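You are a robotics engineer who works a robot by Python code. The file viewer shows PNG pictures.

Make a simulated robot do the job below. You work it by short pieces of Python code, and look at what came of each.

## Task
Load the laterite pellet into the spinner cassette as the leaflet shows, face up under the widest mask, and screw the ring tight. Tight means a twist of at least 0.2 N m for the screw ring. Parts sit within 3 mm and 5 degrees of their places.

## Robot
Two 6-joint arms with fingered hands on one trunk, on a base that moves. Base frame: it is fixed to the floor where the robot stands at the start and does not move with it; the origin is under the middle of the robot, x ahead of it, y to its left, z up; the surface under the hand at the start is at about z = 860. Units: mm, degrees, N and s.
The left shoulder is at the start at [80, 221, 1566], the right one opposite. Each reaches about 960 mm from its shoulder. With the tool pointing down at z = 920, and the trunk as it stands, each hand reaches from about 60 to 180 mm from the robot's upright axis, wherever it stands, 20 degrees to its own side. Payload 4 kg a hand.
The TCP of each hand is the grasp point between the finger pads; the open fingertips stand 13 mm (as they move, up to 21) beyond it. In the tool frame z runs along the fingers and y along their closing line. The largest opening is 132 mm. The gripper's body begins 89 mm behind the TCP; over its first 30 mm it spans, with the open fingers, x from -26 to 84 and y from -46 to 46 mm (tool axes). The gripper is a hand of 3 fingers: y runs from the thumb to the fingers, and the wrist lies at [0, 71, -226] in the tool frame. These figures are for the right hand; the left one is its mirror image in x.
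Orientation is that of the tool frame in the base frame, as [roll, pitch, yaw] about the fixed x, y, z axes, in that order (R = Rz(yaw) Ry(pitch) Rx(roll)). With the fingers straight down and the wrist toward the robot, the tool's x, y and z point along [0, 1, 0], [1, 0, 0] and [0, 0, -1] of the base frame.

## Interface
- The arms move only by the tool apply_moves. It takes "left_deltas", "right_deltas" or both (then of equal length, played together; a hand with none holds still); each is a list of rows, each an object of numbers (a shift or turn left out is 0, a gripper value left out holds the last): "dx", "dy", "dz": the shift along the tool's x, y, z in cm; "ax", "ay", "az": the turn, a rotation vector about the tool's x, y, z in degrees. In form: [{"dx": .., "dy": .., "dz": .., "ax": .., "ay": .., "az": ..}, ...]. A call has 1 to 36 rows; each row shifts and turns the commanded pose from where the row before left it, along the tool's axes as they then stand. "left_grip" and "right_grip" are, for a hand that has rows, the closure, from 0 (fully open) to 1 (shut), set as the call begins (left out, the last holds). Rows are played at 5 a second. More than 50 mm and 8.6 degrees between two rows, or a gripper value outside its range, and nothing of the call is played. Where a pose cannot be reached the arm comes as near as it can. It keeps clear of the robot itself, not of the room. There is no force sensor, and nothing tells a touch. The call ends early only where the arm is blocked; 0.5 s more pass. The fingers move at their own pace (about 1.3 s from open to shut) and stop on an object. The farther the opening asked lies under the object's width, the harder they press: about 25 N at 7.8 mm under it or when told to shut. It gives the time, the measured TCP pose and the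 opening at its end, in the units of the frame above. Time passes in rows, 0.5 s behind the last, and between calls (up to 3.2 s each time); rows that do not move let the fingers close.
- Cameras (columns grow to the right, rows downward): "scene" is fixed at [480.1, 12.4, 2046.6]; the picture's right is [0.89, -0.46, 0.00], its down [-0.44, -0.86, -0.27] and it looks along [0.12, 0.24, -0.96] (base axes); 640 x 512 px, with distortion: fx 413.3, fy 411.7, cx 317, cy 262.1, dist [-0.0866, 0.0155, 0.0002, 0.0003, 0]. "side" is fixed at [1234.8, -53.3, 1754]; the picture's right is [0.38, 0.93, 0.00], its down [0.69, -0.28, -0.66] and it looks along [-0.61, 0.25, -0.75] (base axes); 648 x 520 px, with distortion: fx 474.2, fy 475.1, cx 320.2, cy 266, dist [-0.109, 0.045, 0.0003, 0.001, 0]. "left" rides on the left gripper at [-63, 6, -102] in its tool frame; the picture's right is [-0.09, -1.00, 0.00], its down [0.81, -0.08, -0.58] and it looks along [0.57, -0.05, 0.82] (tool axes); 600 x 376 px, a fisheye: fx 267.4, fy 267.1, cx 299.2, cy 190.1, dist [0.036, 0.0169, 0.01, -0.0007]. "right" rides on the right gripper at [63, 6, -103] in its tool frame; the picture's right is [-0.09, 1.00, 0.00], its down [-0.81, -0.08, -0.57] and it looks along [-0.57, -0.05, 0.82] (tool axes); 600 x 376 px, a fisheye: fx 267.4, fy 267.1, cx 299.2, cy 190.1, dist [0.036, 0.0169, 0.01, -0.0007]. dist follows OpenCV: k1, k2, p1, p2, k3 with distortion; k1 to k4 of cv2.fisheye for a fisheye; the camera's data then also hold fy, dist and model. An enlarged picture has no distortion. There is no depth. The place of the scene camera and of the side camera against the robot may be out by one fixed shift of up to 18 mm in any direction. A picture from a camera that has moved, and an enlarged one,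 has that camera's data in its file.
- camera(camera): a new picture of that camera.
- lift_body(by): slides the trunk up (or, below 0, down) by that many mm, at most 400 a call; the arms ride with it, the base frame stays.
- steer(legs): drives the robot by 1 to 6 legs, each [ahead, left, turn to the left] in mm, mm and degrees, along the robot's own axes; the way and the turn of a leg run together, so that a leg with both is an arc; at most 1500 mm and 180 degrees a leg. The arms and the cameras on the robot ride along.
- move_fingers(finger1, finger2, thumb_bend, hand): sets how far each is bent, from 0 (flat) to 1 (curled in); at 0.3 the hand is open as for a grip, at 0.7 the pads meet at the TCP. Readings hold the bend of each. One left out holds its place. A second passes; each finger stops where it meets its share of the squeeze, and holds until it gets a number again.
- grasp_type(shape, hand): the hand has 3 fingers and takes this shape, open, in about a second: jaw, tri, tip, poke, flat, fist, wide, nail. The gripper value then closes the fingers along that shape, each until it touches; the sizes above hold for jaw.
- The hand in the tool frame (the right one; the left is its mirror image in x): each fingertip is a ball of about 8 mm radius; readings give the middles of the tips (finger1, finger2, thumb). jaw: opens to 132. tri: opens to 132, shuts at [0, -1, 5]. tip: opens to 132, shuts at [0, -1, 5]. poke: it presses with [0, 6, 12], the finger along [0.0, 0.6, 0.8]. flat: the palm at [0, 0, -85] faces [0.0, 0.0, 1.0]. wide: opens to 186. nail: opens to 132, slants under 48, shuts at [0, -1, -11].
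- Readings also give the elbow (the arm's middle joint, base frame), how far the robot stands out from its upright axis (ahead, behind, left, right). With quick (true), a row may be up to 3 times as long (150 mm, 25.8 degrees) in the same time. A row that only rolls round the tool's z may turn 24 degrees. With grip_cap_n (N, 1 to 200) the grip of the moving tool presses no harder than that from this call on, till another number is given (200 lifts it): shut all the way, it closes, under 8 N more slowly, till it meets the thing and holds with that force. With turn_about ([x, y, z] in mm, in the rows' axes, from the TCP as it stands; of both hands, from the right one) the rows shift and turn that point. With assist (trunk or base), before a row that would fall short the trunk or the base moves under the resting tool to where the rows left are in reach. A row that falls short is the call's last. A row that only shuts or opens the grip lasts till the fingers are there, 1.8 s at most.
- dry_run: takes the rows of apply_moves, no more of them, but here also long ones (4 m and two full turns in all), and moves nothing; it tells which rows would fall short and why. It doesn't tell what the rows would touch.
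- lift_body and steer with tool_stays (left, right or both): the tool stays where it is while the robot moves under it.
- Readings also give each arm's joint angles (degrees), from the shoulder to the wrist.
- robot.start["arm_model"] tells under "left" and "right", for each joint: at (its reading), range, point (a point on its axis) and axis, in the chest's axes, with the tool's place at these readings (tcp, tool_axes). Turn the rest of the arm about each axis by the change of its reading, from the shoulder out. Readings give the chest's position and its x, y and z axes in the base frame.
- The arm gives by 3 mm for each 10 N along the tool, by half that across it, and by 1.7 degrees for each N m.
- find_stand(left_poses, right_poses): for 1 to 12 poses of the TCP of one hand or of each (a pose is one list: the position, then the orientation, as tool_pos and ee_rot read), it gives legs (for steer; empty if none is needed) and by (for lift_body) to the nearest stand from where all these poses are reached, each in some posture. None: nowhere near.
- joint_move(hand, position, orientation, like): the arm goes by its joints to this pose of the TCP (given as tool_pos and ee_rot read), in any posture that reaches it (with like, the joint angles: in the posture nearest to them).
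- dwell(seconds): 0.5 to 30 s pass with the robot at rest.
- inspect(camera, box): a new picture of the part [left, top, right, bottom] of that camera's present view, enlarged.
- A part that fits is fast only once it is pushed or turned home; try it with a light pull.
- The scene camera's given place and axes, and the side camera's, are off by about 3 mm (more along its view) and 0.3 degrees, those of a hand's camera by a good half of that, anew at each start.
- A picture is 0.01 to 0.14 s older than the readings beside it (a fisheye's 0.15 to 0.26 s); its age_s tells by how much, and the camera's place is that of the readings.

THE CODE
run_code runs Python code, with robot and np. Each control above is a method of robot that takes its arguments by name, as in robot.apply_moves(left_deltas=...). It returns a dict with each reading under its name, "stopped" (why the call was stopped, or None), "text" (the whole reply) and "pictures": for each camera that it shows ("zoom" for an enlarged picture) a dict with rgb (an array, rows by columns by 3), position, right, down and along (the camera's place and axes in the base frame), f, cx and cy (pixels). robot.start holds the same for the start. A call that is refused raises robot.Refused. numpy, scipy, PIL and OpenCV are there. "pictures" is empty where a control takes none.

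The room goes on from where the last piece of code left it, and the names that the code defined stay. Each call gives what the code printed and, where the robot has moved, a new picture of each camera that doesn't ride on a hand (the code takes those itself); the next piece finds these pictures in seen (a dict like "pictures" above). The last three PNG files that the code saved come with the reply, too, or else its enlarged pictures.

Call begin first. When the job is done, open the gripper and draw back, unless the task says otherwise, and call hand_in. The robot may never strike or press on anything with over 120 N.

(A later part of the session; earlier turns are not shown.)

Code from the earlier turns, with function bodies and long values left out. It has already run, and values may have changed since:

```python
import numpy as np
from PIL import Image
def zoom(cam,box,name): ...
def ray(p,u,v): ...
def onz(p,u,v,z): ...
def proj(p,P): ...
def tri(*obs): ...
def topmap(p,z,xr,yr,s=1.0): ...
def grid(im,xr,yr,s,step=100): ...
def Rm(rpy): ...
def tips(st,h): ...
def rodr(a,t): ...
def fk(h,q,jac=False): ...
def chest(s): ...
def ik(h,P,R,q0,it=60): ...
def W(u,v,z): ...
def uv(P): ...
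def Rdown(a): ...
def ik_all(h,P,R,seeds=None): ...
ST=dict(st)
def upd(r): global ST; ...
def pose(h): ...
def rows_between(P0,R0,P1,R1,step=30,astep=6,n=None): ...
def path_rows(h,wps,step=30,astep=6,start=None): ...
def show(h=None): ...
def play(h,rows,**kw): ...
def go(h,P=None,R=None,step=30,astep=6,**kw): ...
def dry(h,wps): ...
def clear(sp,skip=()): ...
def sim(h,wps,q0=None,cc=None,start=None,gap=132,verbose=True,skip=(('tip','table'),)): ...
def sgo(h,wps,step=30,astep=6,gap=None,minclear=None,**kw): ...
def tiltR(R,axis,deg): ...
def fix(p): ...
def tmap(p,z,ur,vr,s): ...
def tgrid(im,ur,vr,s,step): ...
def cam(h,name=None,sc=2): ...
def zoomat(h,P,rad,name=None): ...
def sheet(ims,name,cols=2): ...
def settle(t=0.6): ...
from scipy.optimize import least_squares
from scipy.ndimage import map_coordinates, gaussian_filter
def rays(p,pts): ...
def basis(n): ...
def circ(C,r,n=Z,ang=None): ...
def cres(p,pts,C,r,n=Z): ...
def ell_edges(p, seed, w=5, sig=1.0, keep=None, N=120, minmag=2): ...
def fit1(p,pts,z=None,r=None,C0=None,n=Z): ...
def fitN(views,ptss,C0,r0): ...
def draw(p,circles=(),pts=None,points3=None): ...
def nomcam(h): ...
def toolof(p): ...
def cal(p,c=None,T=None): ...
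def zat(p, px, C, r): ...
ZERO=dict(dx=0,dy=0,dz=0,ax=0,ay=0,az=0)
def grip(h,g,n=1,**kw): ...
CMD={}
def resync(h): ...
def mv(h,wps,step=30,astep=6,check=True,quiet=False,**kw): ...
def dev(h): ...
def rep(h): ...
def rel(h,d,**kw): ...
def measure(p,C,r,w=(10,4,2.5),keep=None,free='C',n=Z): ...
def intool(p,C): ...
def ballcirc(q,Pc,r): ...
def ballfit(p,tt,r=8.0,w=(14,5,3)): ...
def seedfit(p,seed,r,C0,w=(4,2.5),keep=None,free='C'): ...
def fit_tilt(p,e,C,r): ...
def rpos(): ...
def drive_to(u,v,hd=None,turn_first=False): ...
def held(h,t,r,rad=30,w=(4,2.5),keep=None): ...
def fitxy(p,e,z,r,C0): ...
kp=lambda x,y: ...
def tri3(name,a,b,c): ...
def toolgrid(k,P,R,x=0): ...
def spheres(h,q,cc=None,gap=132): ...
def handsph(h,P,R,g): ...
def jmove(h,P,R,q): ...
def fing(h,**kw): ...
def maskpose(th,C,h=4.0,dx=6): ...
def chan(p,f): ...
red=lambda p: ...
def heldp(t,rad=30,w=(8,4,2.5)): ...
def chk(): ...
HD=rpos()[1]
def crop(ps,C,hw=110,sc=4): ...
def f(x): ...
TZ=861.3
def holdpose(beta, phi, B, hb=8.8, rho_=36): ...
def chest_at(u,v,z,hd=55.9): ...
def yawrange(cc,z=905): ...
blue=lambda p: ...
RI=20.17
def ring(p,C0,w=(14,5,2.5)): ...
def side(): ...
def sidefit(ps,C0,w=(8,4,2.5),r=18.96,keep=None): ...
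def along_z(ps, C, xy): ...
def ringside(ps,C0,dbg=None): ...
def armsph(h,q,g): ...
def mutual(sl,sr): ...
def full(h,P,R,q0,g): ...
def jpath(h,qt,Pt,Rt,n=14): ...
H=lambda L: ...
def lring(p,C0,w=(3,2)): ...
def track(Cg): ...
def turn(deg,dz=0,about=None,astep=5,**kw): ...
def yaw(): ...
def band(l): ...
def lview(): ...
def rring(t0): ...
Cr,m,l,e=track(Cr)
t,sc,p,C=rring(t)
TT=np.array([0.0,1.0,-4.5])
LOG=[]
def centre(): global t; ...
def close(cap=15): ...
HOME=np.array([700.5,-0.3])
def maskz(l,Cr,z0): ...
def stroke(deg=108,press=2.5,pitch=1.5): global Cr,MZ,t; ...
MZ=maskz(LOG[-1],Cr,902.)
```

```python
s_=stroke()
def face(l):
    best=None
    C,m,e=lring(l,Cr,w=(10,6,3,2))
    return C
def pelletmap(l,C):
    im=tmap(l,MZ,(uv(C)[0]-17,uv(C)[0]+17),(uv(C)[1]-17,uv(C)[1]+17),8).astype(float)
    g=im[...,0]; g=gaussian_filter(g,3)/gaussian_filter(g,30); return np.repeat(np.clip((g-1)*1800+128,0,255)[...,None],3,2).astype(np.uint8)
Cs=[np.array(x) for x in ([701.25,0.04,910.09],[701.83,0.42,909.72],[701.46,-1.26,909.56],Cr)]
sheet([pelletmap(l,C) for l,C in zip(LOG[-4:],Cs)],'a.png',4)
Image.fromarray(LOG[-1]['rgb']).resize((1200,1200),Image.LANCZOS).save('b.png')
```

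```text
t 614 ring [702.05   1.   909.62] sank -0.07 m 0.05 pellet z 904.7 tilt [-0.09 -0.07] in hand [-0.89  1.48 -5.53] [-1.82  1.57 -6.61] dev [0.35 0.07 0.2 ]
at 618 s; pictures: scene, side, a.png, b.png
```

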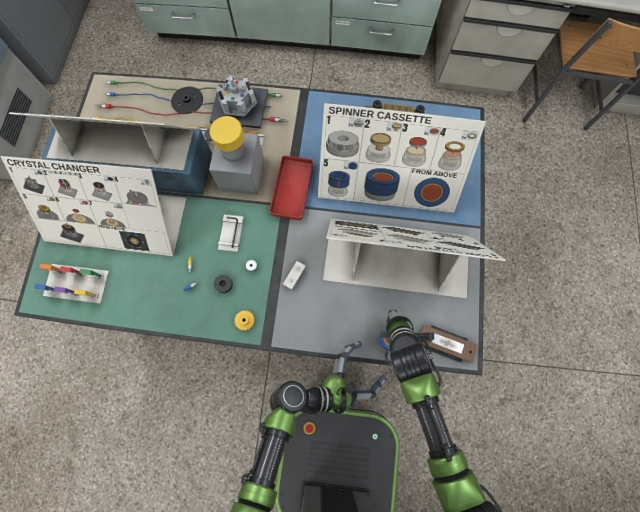

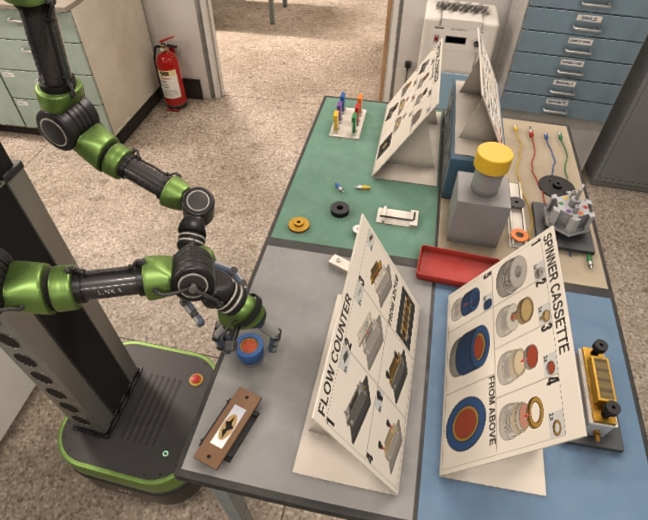

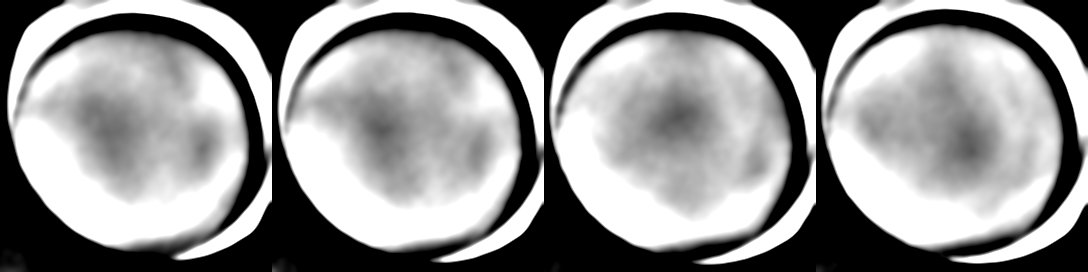

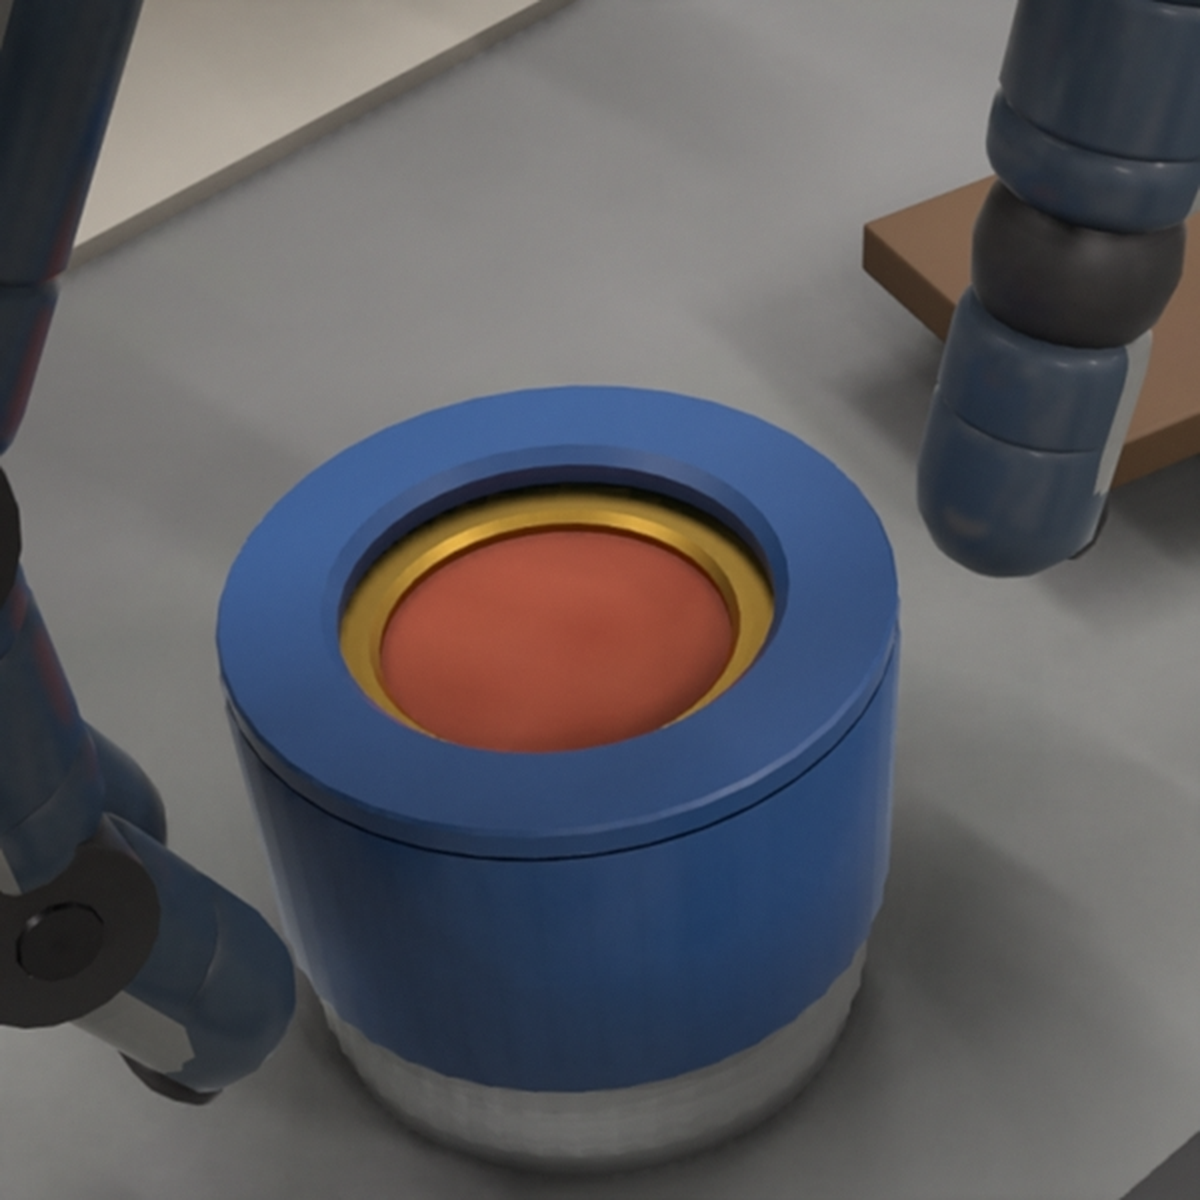

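```python
TT=np.array([0.0,1.0,-2.0]); centre()
BC=np.r_[Cr[:2],TZ]; TZ=861.8
BETA,PHI=12,21
Ph,Rh=holdpose(BETA,PHI,BC)
sl,ql,e=full('left',Ph,Rh,ST['left_joint angles'],[74,34,34]); print(ql,e,clear(sl,skip=(('tip','table'),)))
print('block',[ (uv(Ph+Rh@np.array([44,y,z]))[1:]-[0,TZ]).round() for y in(-10,10) for z in(-100,-138)])
q=np.array(ST['right_joint angles'])
for a in (188,175,160,145):
    for g in (35,45):
        sr,q,e=full('right',np.r_[BC[:2],CMD['right'][0][2]],Rdown(HD+a),q,[g,g,g]); print(a,g,mutual(sl,sr))
fing('left',finger1=0.3,finger2=0.47,thumb_bend=0.47)
resync('left')
mv('left',[(Ph-Rh[:,2]*50+[0,0,5],Rh)],step=12); settle()
l1=zoomat('left',BC+[0,0,20],45); 
Image.fromarray(draw(l1,[(BC+[0,0,0],28),(Cr,RI)])).resize((1200,1200),Image.LANCZOS).save('a.png')
```

```text
[-15.74   2.52   0.    53.3   80.64 -62.62 -21.45] 0.000341416649515211 (7, 'dip', 'table')
block [array([311.,  10.]), array([286.,  23.]), array([326.,  13.]), array([300.,  27.])]
188 35 (7, 'tmid', 'tip')
188 45 (1, 'tmid', 'tip')
175 35 (6, 'tmid', 'tip')
175 45 (1, 'tmid', 'tip')
160 35 (5, 'cam', 'prox')
160 45 (3, 'cam', 'prox')
145 35 (6, 'cam', 'prox')
145 45 (4, 'body', 'dip')
gap 87.0 [0.42, 0.47, 0.46] [[-11.9, 54.3, 6.2], [12.1, 46.8, 5.5], [0.1, -48.5, 4.9]]
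 q [-11.21  -6.81  68.29  76.06 -67.56 -16.21] err 0.0 clear (32, 'dip', 'table')
left cmd [654.12 -10.26 900.83] dev [-0.62 -1.24 -0.73] [ 0.18 -0.12  0.12] gap 87.0 q [-11.8, -7.6, 0.0, 69.3, 76.2, -66.8, -16.1] t 621.9
at 623 s; pictures: scene, side, a.png
```

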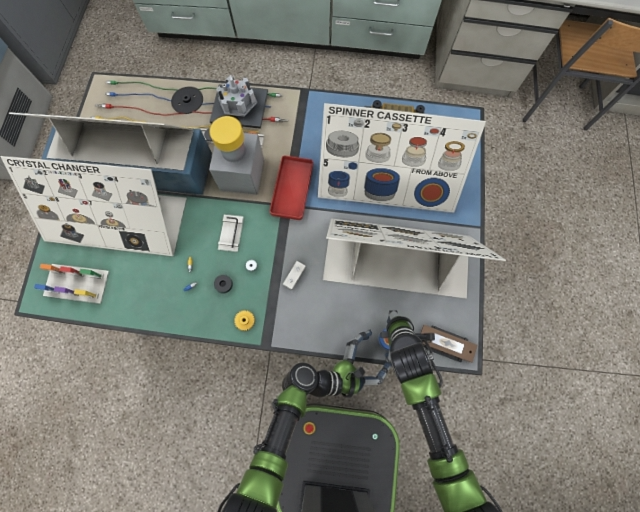

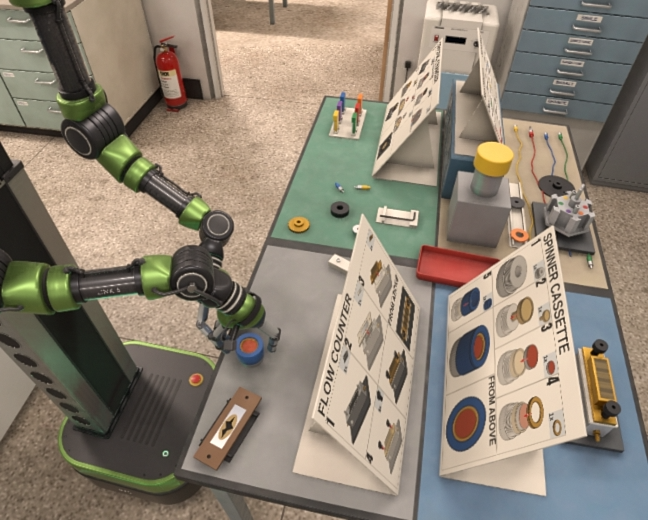

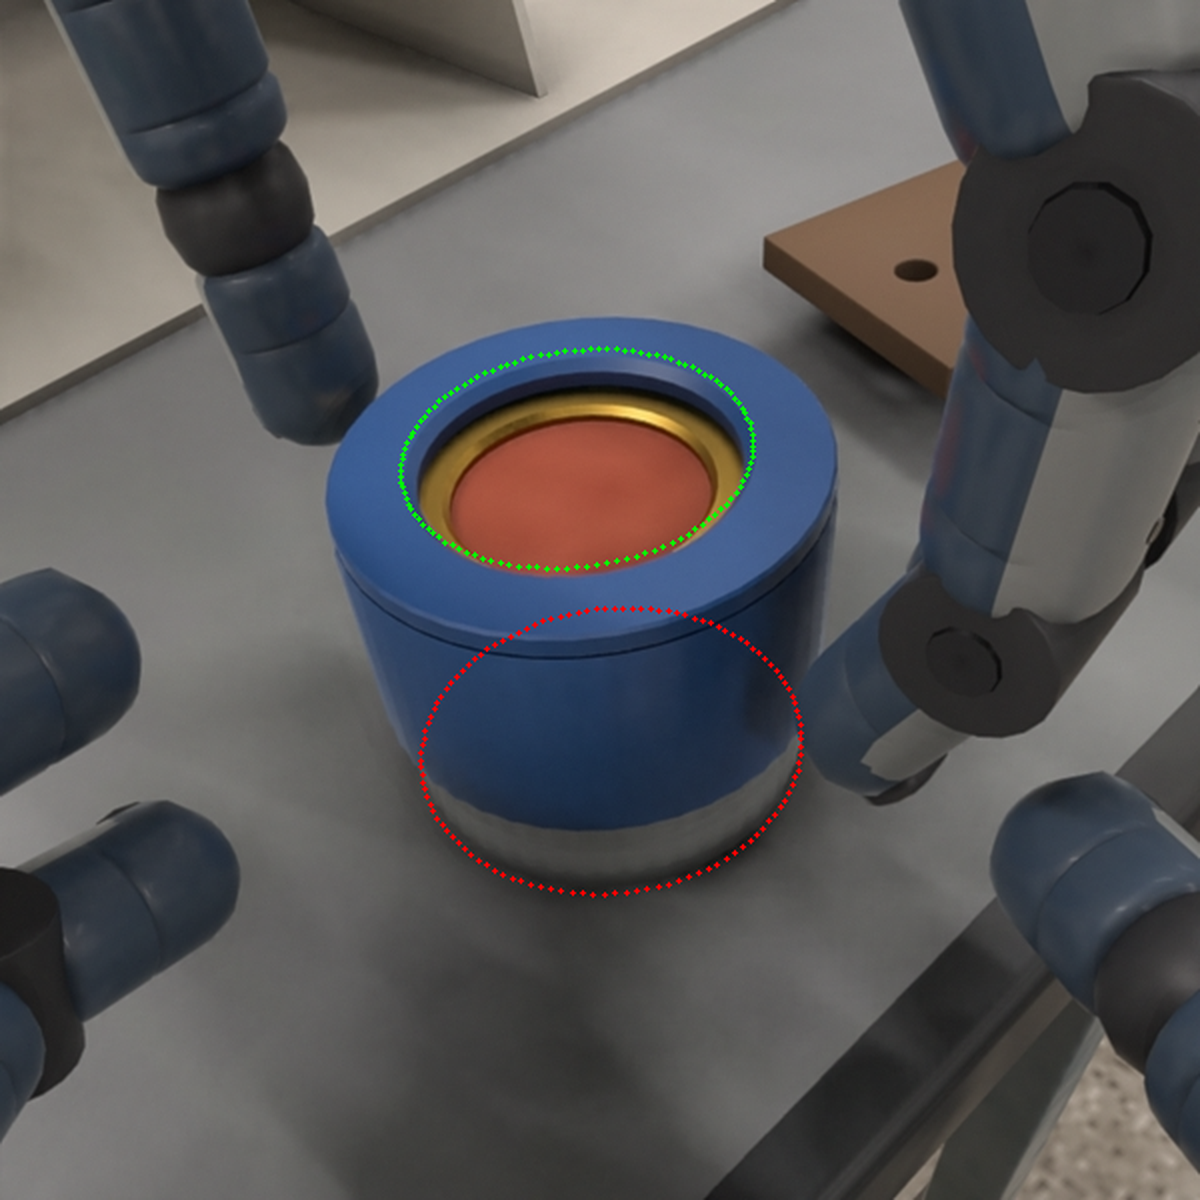

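```python
fing('left',finger1=0.28); settle(1.0); print(ST['left_fingertips'])
l1=zoomat('left',BC+[0,0,20],45)
C,r,m,e=measure(l1,Cr-[0,0,1],RI,w=(5,3,2)); P,R=toolof(l1); print(C,m,'hand off',P-CMD['left'][0])
off=P-CMD['left'][0]
BC2=np.r_[C[:2],C[2]-47.7]; print(BC2)
TZ=BC2[2]; Ph,Rh=holdpose(BETA,PHI,BC2); Ph=Ph-off
hz=np.r_[Rh[:2,2],0]; hz/=np.linalg.norm(hz)
mv('left',[(Ph-hz*45+[0,0,6],Rh),(Ph+[0,0,5],Rh)],step=6); settle()
l2=zoomat('left',BC+[0,0,15],55,'a.png'); ps=side(); Image.fromarray(ps['rgb']).save('b.png'); pr=zoomat('right',BC+[0,0,20],70,'c.png')
```

```text
gap 90.0 [0.4, 0.47, 0.46] [[-11.8, 57.4, 5.4], [12.1, 45.6, 5.2], [0.1, -48.5, 4.9]]
[[-12.0, 57.9, 6.4], [12.1, 45.6, 5.2], [0.1, -48.5, 4.9]]
[701.77   0.78 908.84] 0.07171338283997386 hand off [ 0.07 -0.77 -1.63]
[701.77   0.78 861.14]
 q [-11.26  -4.82  63.02  77.44 -66.76 -19.69] err 0.0 clear (17, 'dip', 'table')
 q [-15.64   1.61  55.7   79.84 -62.95 -19.83] err 0.0 clear (11, 'tmid', 'table')
left cmd [699.42   0.   883.88] dev [ 2.38 -0.2  -1.18] [ 0.18 -0.12  0.22] gap 99.2 q [-16.4, 0.9, 0.0, 56.6, 80.1, -62.0, -19.7] t 627.8
at 628 s; pictures: scene, side, a.png, b.png, c.png
```

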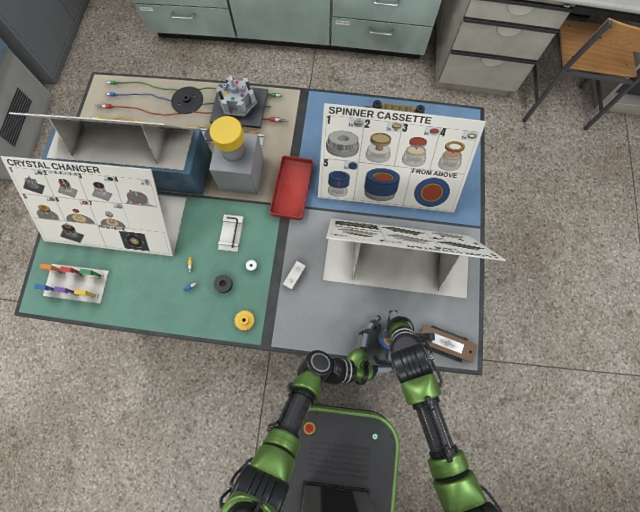

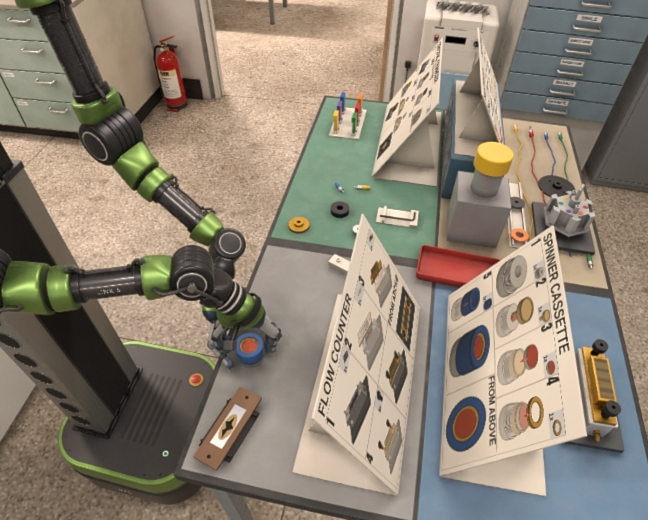

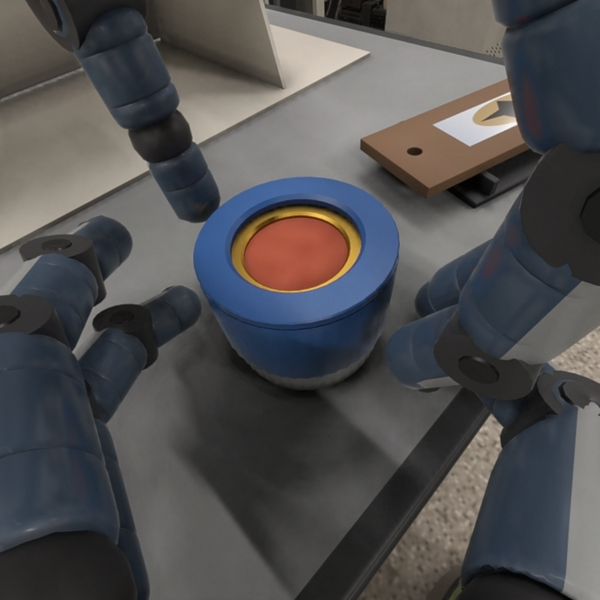

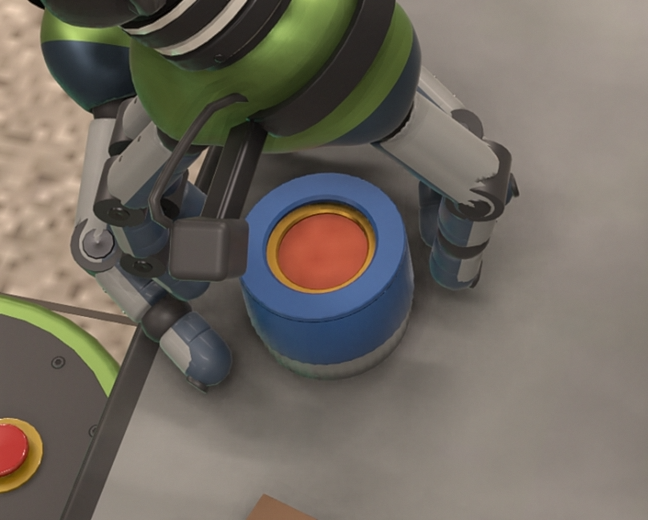

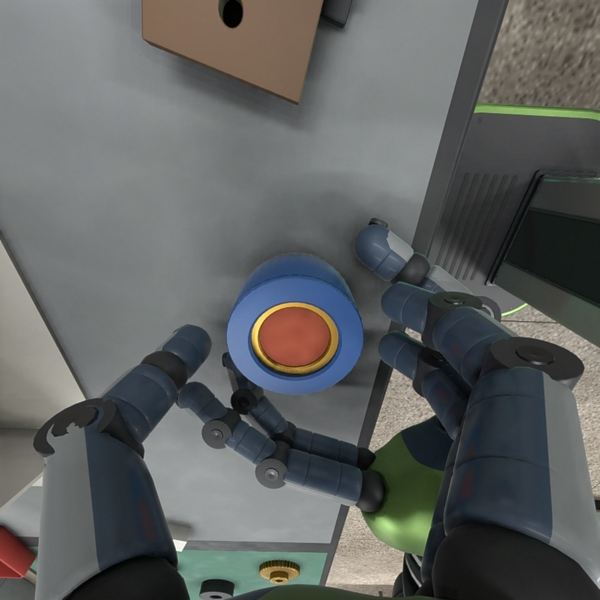

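```python
pl=cam('left','l.png'); pr=cam('right','r.png'); s=side(); Image.fromarray(s['rgb']).save('s.png')
rep('left'); rep('right'); print(Ph,Rh,hz,BC2)
P,R=pose('left')
for tp in ST['left_fingertips']: print(P+R@np.array(tp))
```

```text
left cmd [699.42   0.   883.88] dev [ 2.38 -0.   -1.08] [ 0.18 -0.12  0.12] gap 101.7 q [-16.4, 0.9, 0.0, 56.6, 80.1, -62.1, -19.7] t 628.4
right cmd [703.23  -4.29 900.65] dev [0.97 5.29 5.65] [ 0.45  0.   -0.  ] gap 76.1 q [-24.0, -1.9, 0.0, 88.7, -13.9, -48.3, -158.1] t 628.4
[699.42   0.   878.88] [[-0.38 -0.14  0.91]
 [ 0.1   0.98  0.19]
 [-0.92  0.16 -0.36]] [0.98 0.21 0.  ] [701.77   0.78 861.14]
[701.85  67.59 902.66]
[695.29  46.7  877.35]
[713.33 -46.33 872.95]
at 628 s; pictures: l.png, r.png, s.png
```

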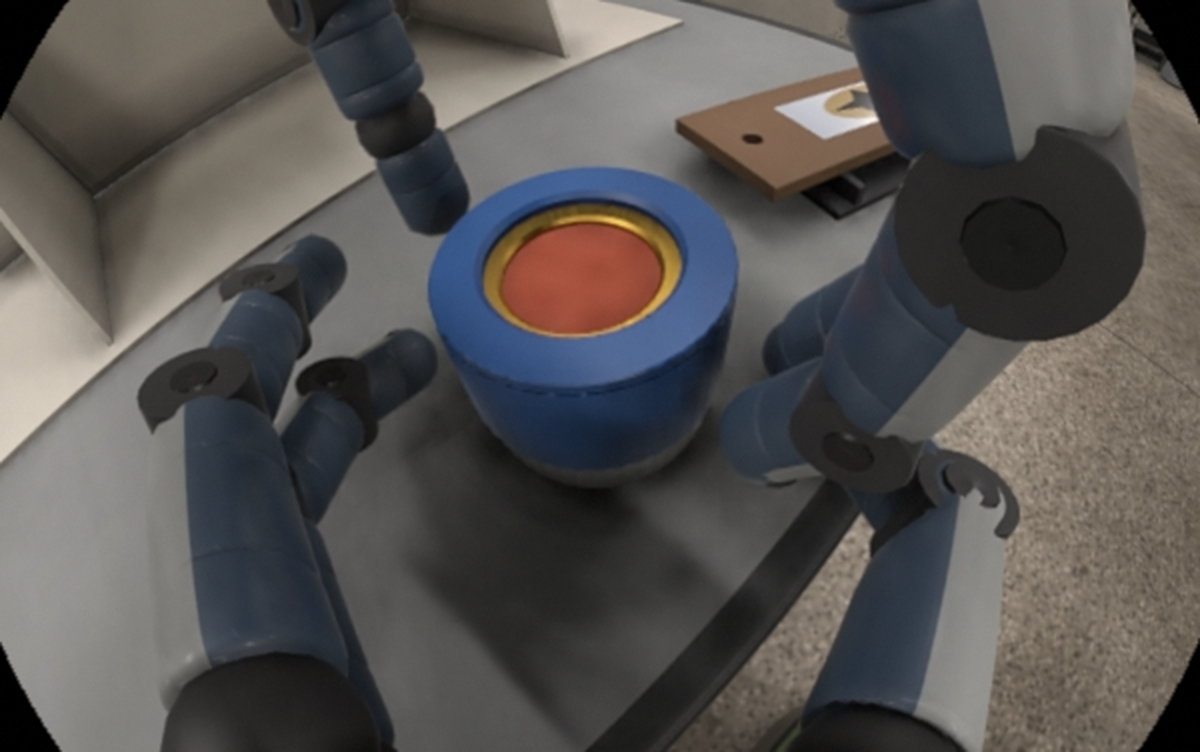

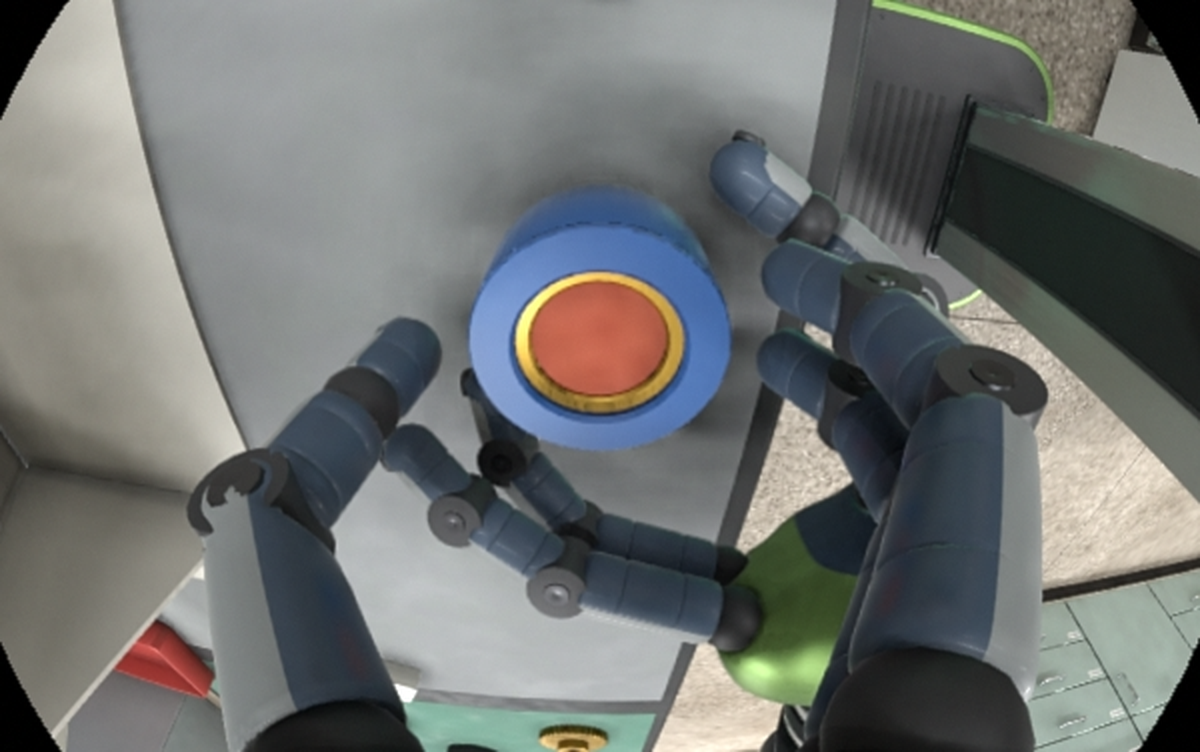

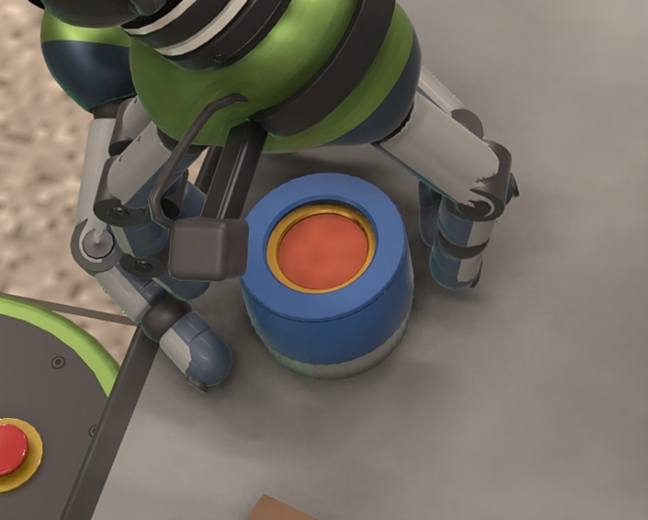

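```python
upd(robot.apply_moves(left_deltas=[ZERO],grip_cap_n=20)); print(ST['left_shape'],ST['left_bend'],ST['left_fingertips'])
fing('left',finger1=0.3,finger2=0.5,thumb_bend=0.5)
settle(1.0); print(ST['left_bend'],ST['left_fingertips'])
P,R=pose('left')
for tp in ST['left_fingertips']: print(P+R@np.array(tp))
rep('left');rep('right')
pl=cam('left','l.png'); pr=cam('right','r.png')
```

```text
fingers [0.29, 0.47, 0.46] [[-11.5, 75.3, 4.3], [12.1, 45.6, 5.2], [0.1, -48.5, 4.9]]
gap 102.2 [0.29, 0.5, 0.5] [[-12.0, 74.3, 5.5], [12.3, 41.0, 4.7], [-0.1, -42.2, 4.5]]
[0.29, 0.5, 0.5] [[-12.0, 74.3, 5.5], [12.3, 41.0, 4.7], [-0.1, -42.2, 4.5]]
[700.52  72.37 904.15]
[695.43  42.13 876.59]
[712.12 -40.28 874.32]
left cmd [699.42   0.   883.88] dev [ 2.38 -0.   -1.08] [ 0.18 -0.12  0.12] gap 102.2 q [-16.4, 0.9, 0.0, 56.6, 80.1, -62.1, -19.7] t 630.8
right cmd [703.23  -4.29 900.65] dev [0.87 5.29 5.75] [ 0.45  0.   -0.  ] gap 76.1 q [-24.1, -1.9, 0.0, 88.7, -13.9, -48.3, -158.1] t 630.8
at 631 s; pictures: scene, side, l.png, r.png
```

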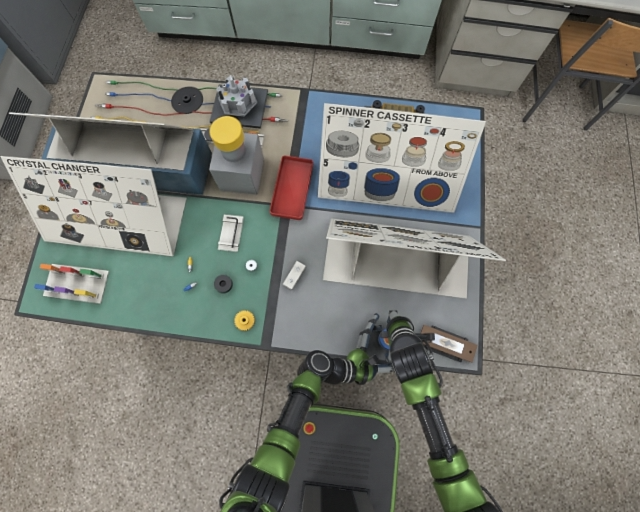

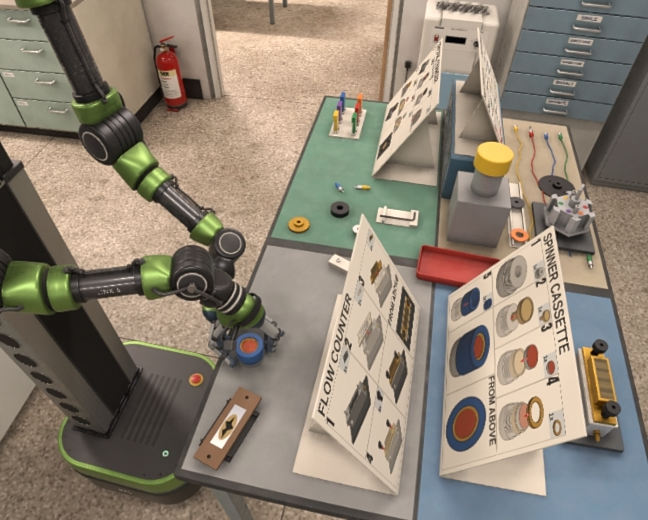

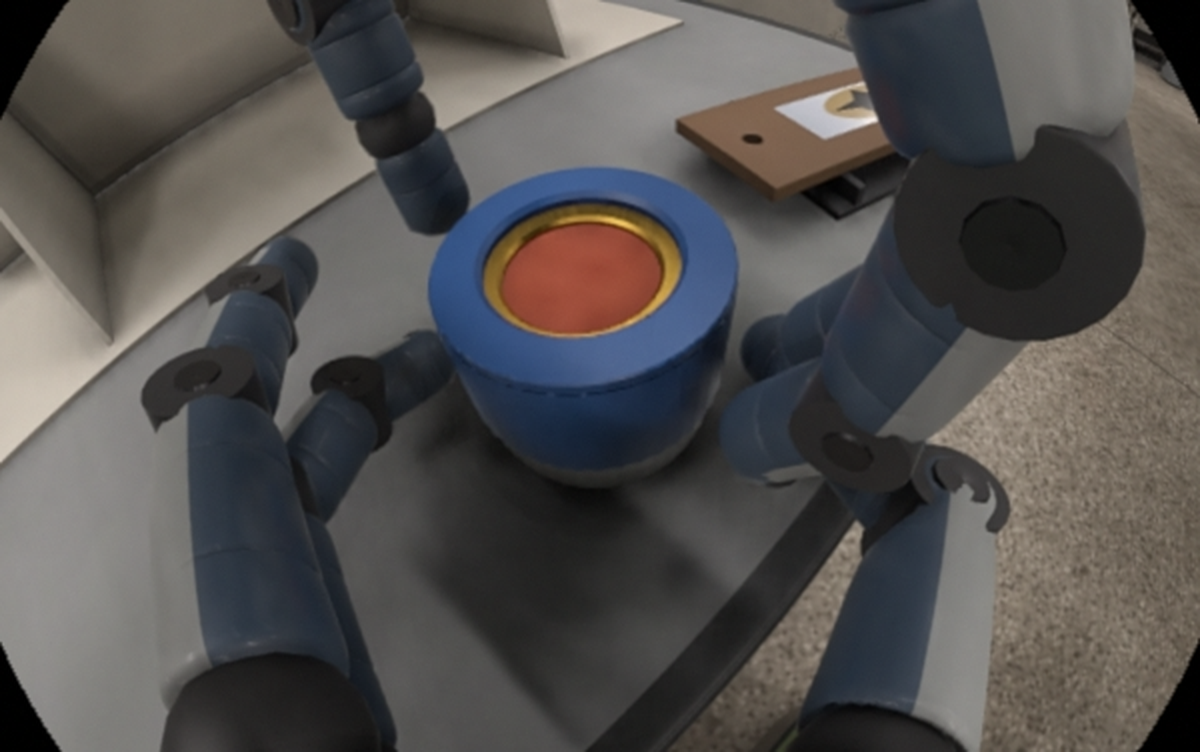

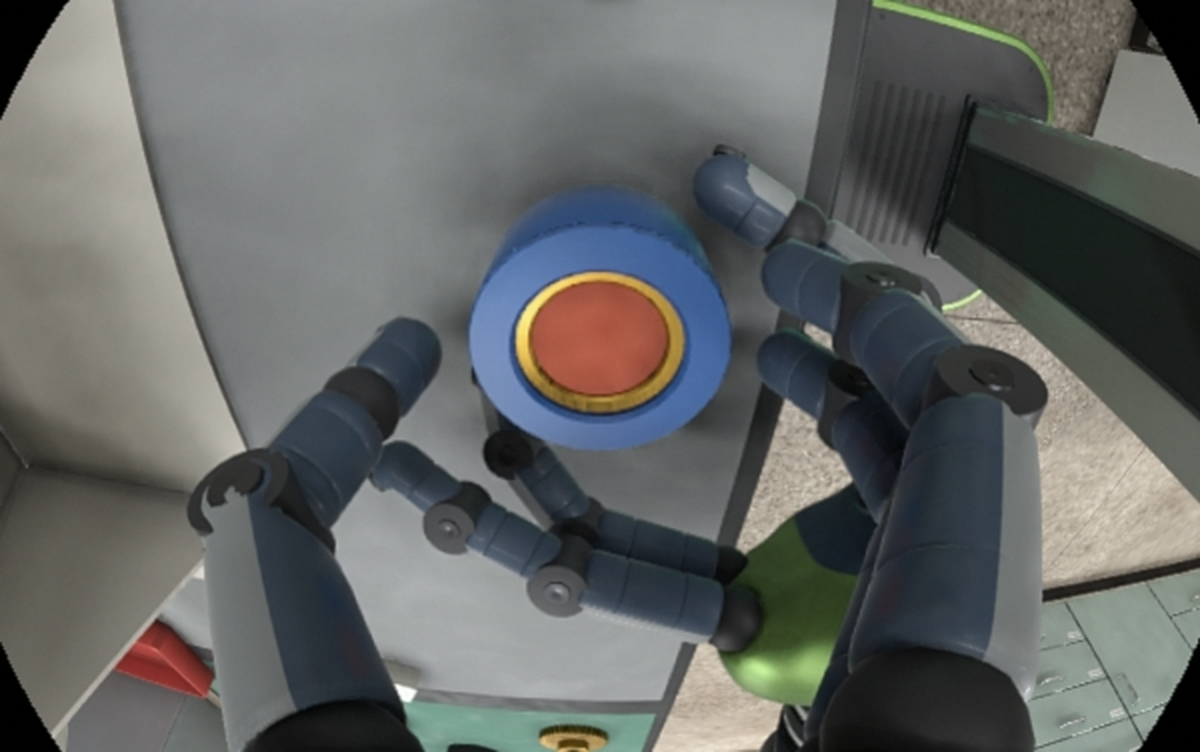

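```python
z=zoomat('left',[701.8,0.8,893],62)
P,R=toolof(z); print(P,CMD['left'][0])
C,r,m,e=measure(z,[701.8,0.8,909.3],RI,w=(8,4,2.5)); print(C,r,m,len(e))
C2,r2,m2,e2=measure(z,[701.8,0.8,909.0],29.45,w=(8,4,2.5)); print(C2,r2,m2,len(e2))
tips=[P+R@np.array(tp) for tp in ST['left_fingertips']]; print(tips,(tips[1]+tips[2])/2)
im=draw(z,[(C,RI),(C2,29.45),(np.r_[C[:2],861.2],28),(np.r_[C[:2],873.2],28)],points3=np.array(tips))
Image.fromarray(im).resize((im.shape[1]*2,im.shape[0]*2),Image.LANCZOS).save('z.png')
```

```text
[701.42  -0.55 882.46] [699.42   0.   883.88]
[707.12   2.66 903.56] 20.17 0.1391499189518477 109
[702.88   1.32 908.77] 29.45 0.17762510972704781 118
[array([700.11,  71.83, 903.79]), array([695.01,  41.58, 876.24]), array([711.75, -40.82, 873.99])] [703.38   0.38 875.11]
at 631 s; pictures: z.png
```

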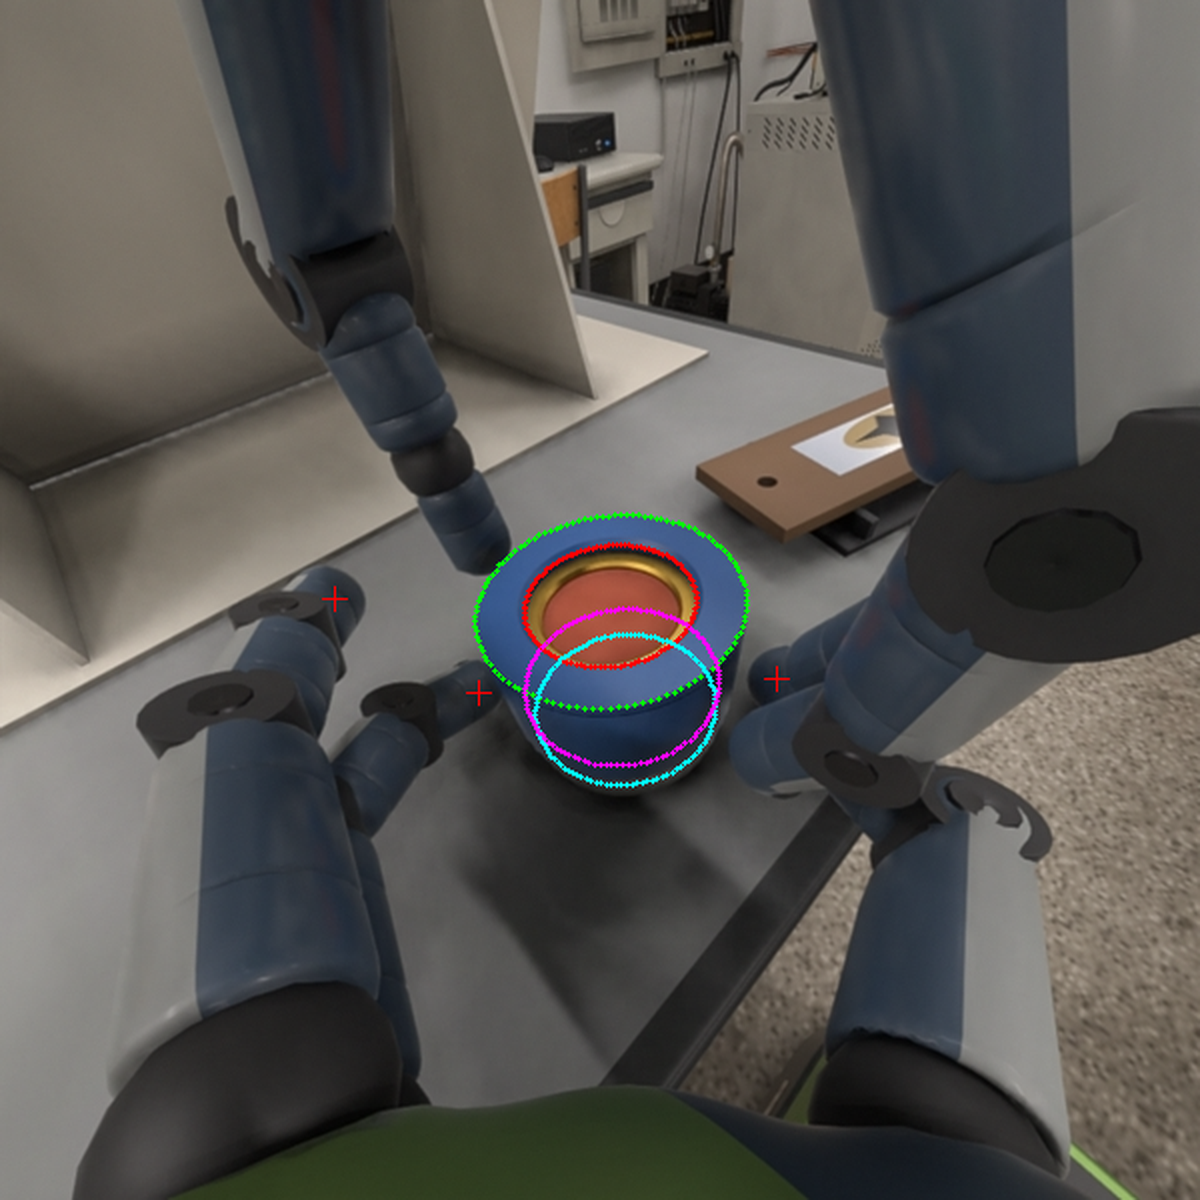

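```python
fing('left',finger2=0.515,thumb_bend=0.515)
rel('left',[0,0,-4.5]); settle(0.6); rep('left')
z=zoomat('left',[702.5,1,880],42)
P,R=toolof(z); tips=[P+R@np.array(tp) for tp in ST['left_fingertips']]; print(tips,(tips[1]+tips[2])/2)
Image.fromarray(z['rgb']).resize((1200,1200),Image.LANCZOS).save('z.png')
s=side(); Image.fromarray(s['rgb']).resize((1296,1040),Image.LANCZOS).save('s.png')
```

```text
gap 100.6 [0.29, 0.51, 0.51] [[-12.0, 74.3, 5.5], [11.8, 40.3, 4.9], [-0.3, -40.1, 4.7]]
 q [-15.63   1.92  54.54  80.28 -62.81 -20.8 ] err 0.0 clear (7, 'tmid', 'table')
left cmd [699.42   0.   879.38] dev [ 1.28 -0.4  -1.38] [ 0.18 -0.12  0.22] gap 100.6 q [-16.4, 1.4, 0.0, 55.2, 80.6, -61.9, -20.7] t 632.5
left cmd [699.42   0.   879.38] dev [ 1.48 -0.5  -1.78] [ 0.18 -0.12  0.12] gap 100.6 q [-16.4, 1.5, 0.0, 55.1, 80.6, -61.9, -20.8] t 633.1
[array([699.73,  71.65, 899.62]), array([695.07,  40.71, 872.35]), array([711.2 , -38.95, 870.27])] [703.13   0.88 871.31]
at 633 s; pictures: scene, side, z.png, s.png
```

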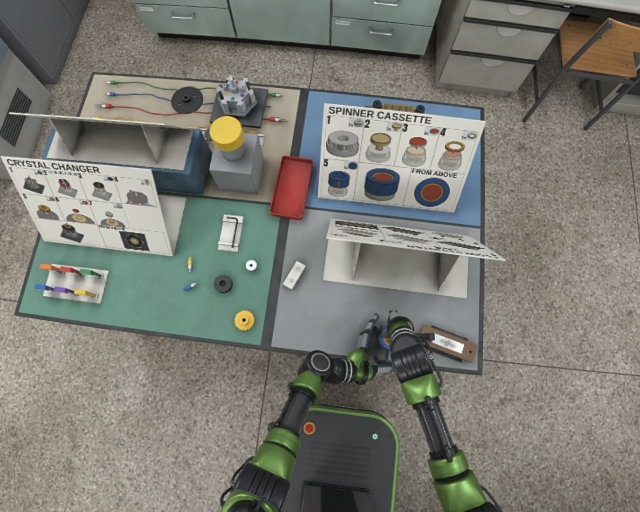

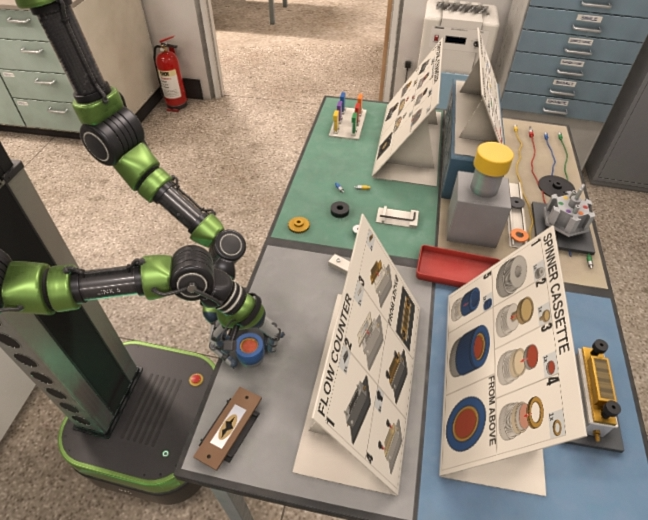

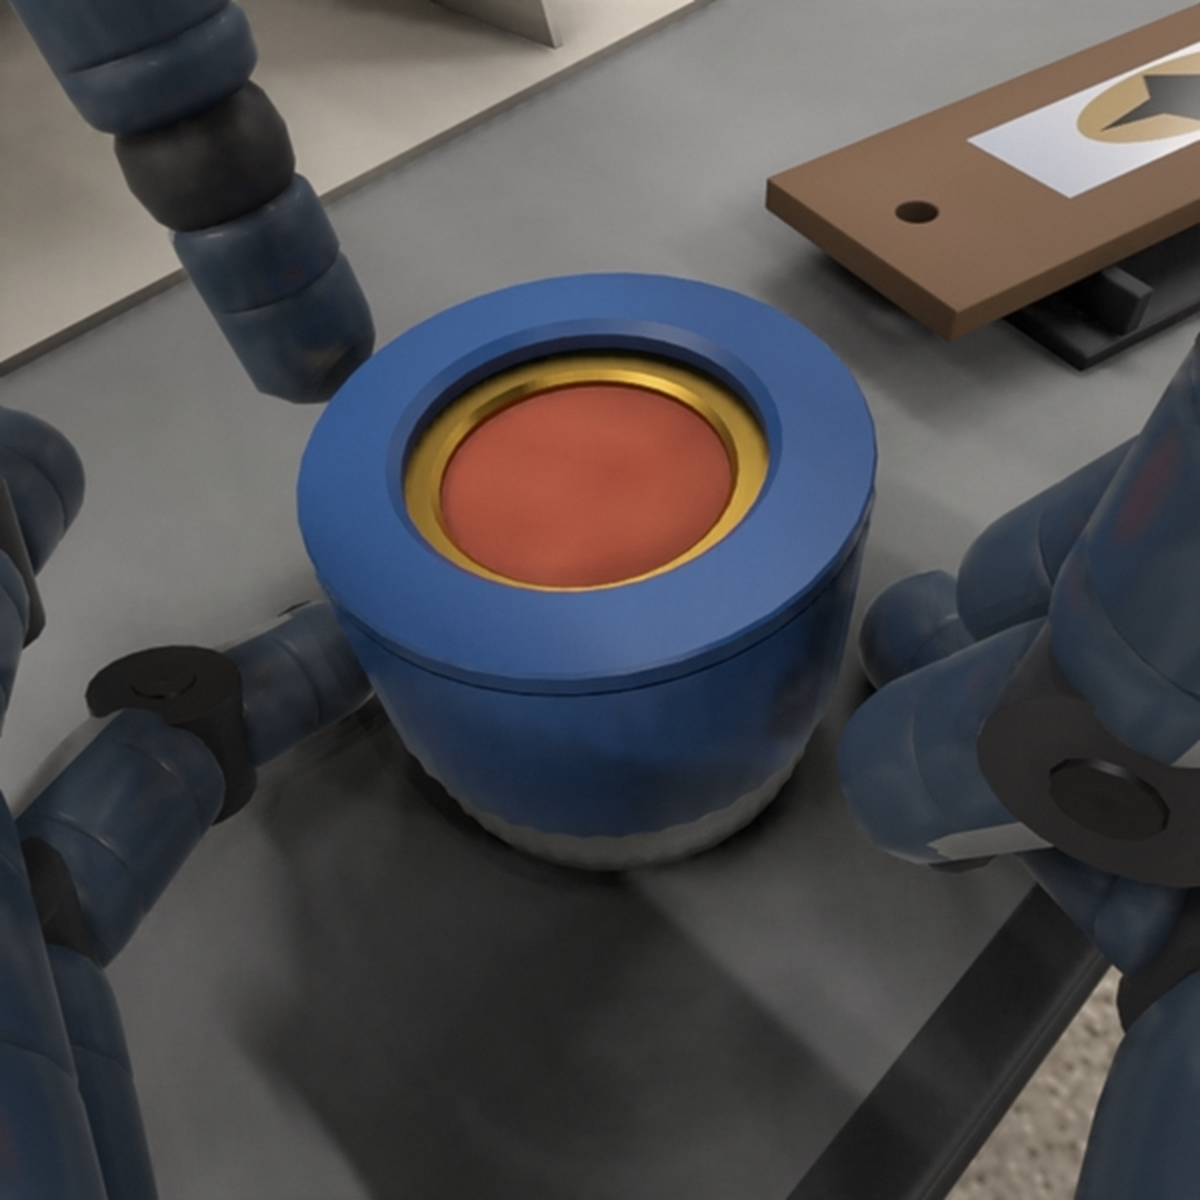

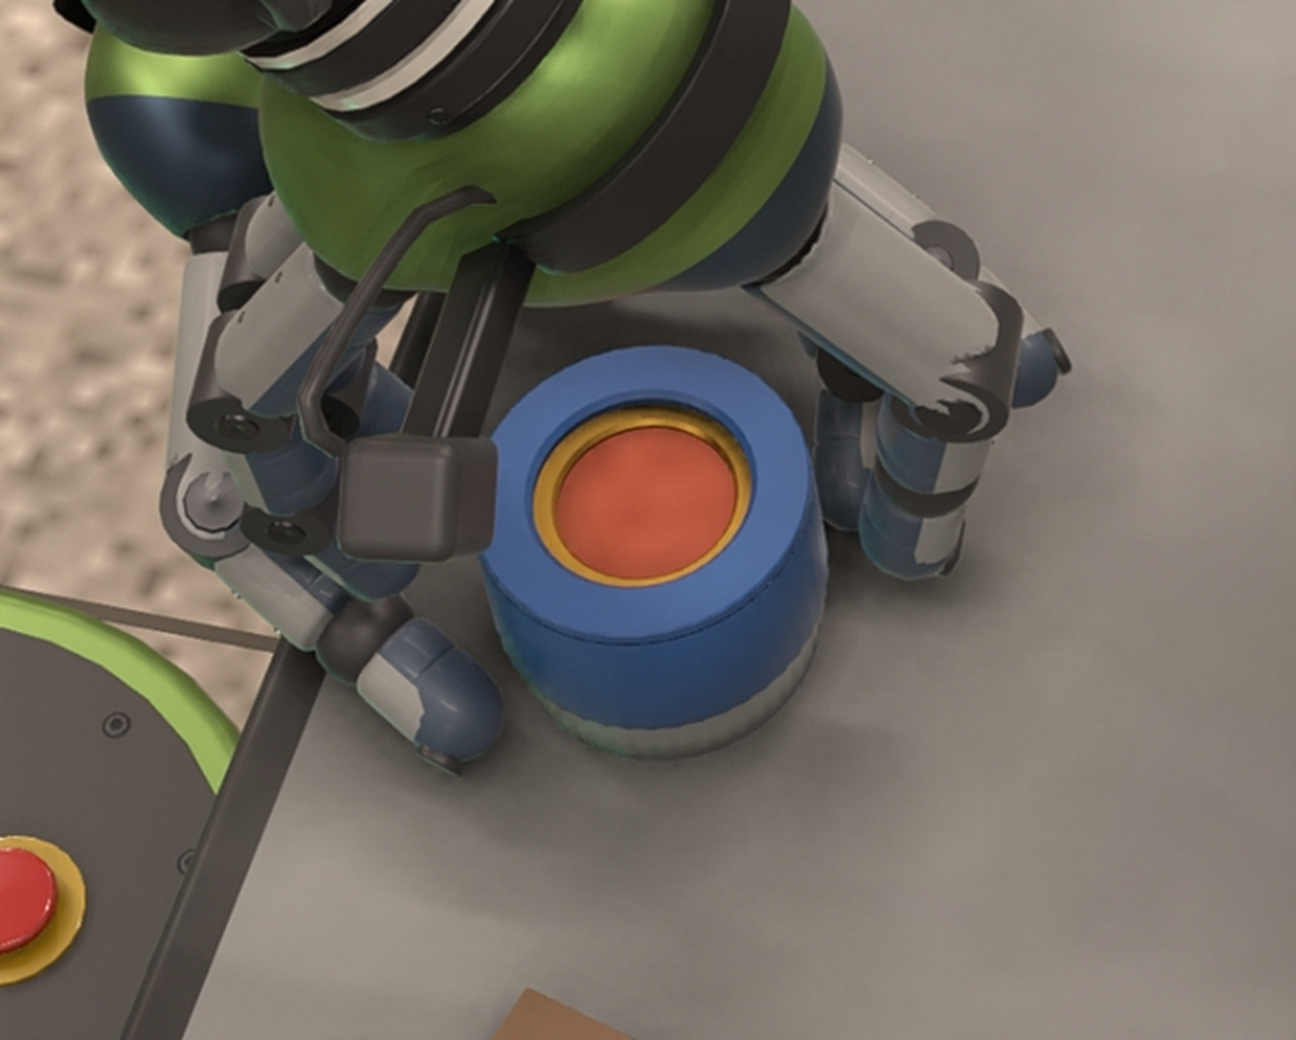

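```python
rel('left',[0,0,-1.0],quiet=True); settle(0.5); rep('left')
t0_,sc,p,C=rring(TT); print('ring before',t0_,sc)
fing('left',finger2=0.55,thumb_bend=0.55)
print(rring(TT)[:2])
fing('left',finger2=0.58,thumb_bend=0.58)
print(rring(TT)[:2]); rep('left')
z=zoomat('left',[702.5,1,880],42)
P,R=toolof(z); tips=[P+R@np.array(tp) for tp in ST['left_fingertips']]; print(tips,(tips[1]+tips[2])/2)
Image.fromarray(z['rgb']).resize((1200,1200),Image.LANCZOS).save('z.png')
s=side(); Image.fromarray(s['rgb']).resize((1296,1040),Image.LANCZOS).save('s.png')
```

```text
left cmd [699.42   0.   878.38] dev [ 1.98 -1.6  -0.78] [ 0.18 -0.12  0.12] gap 100.5 q [-16.5, 1.6, 0.0, 54.8, 80.7, -61.8, -20.9] t 634.1
ring before [-0.03  0.17 -2.41] (39, 54, 0.05)
gap 92.8 [0.29, 0.55, 0.56] [[-12.0, 74.3, 5.5], [12.7, 33.8, 5.6], [0.7, -33.5, 3.8]]
(array([-1.07,  0.57, -2.52]), (38, 54, 0.06))
gap 90.7 [0.29, 0.53, 0.57] [[-12.0, 74.3, 5.5], [11.9, 34.7, 7.3], [0.4, -30.1, 4.3]]
(array([-0.45, -1.83, -2.37]), (38, 54, 0.07))
left cmd [699.42   0.   878.38] dev [ 1.08 -1.4  -0.58] [ 0.32 -0.05  0.19] gap 90.7 q [-16.4, 1.5, 0.0, 55.0, 80.6, -61.8, -20.9] t 637.4
[array([699.35,  71.22, 899.66]), array([697.66,  35.36, 870.44]), array([708.78, -29.57, 871.25])] [703.22   2.89 870.85]
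at 637 s; pictures: scene, side, z.png, s.png
```

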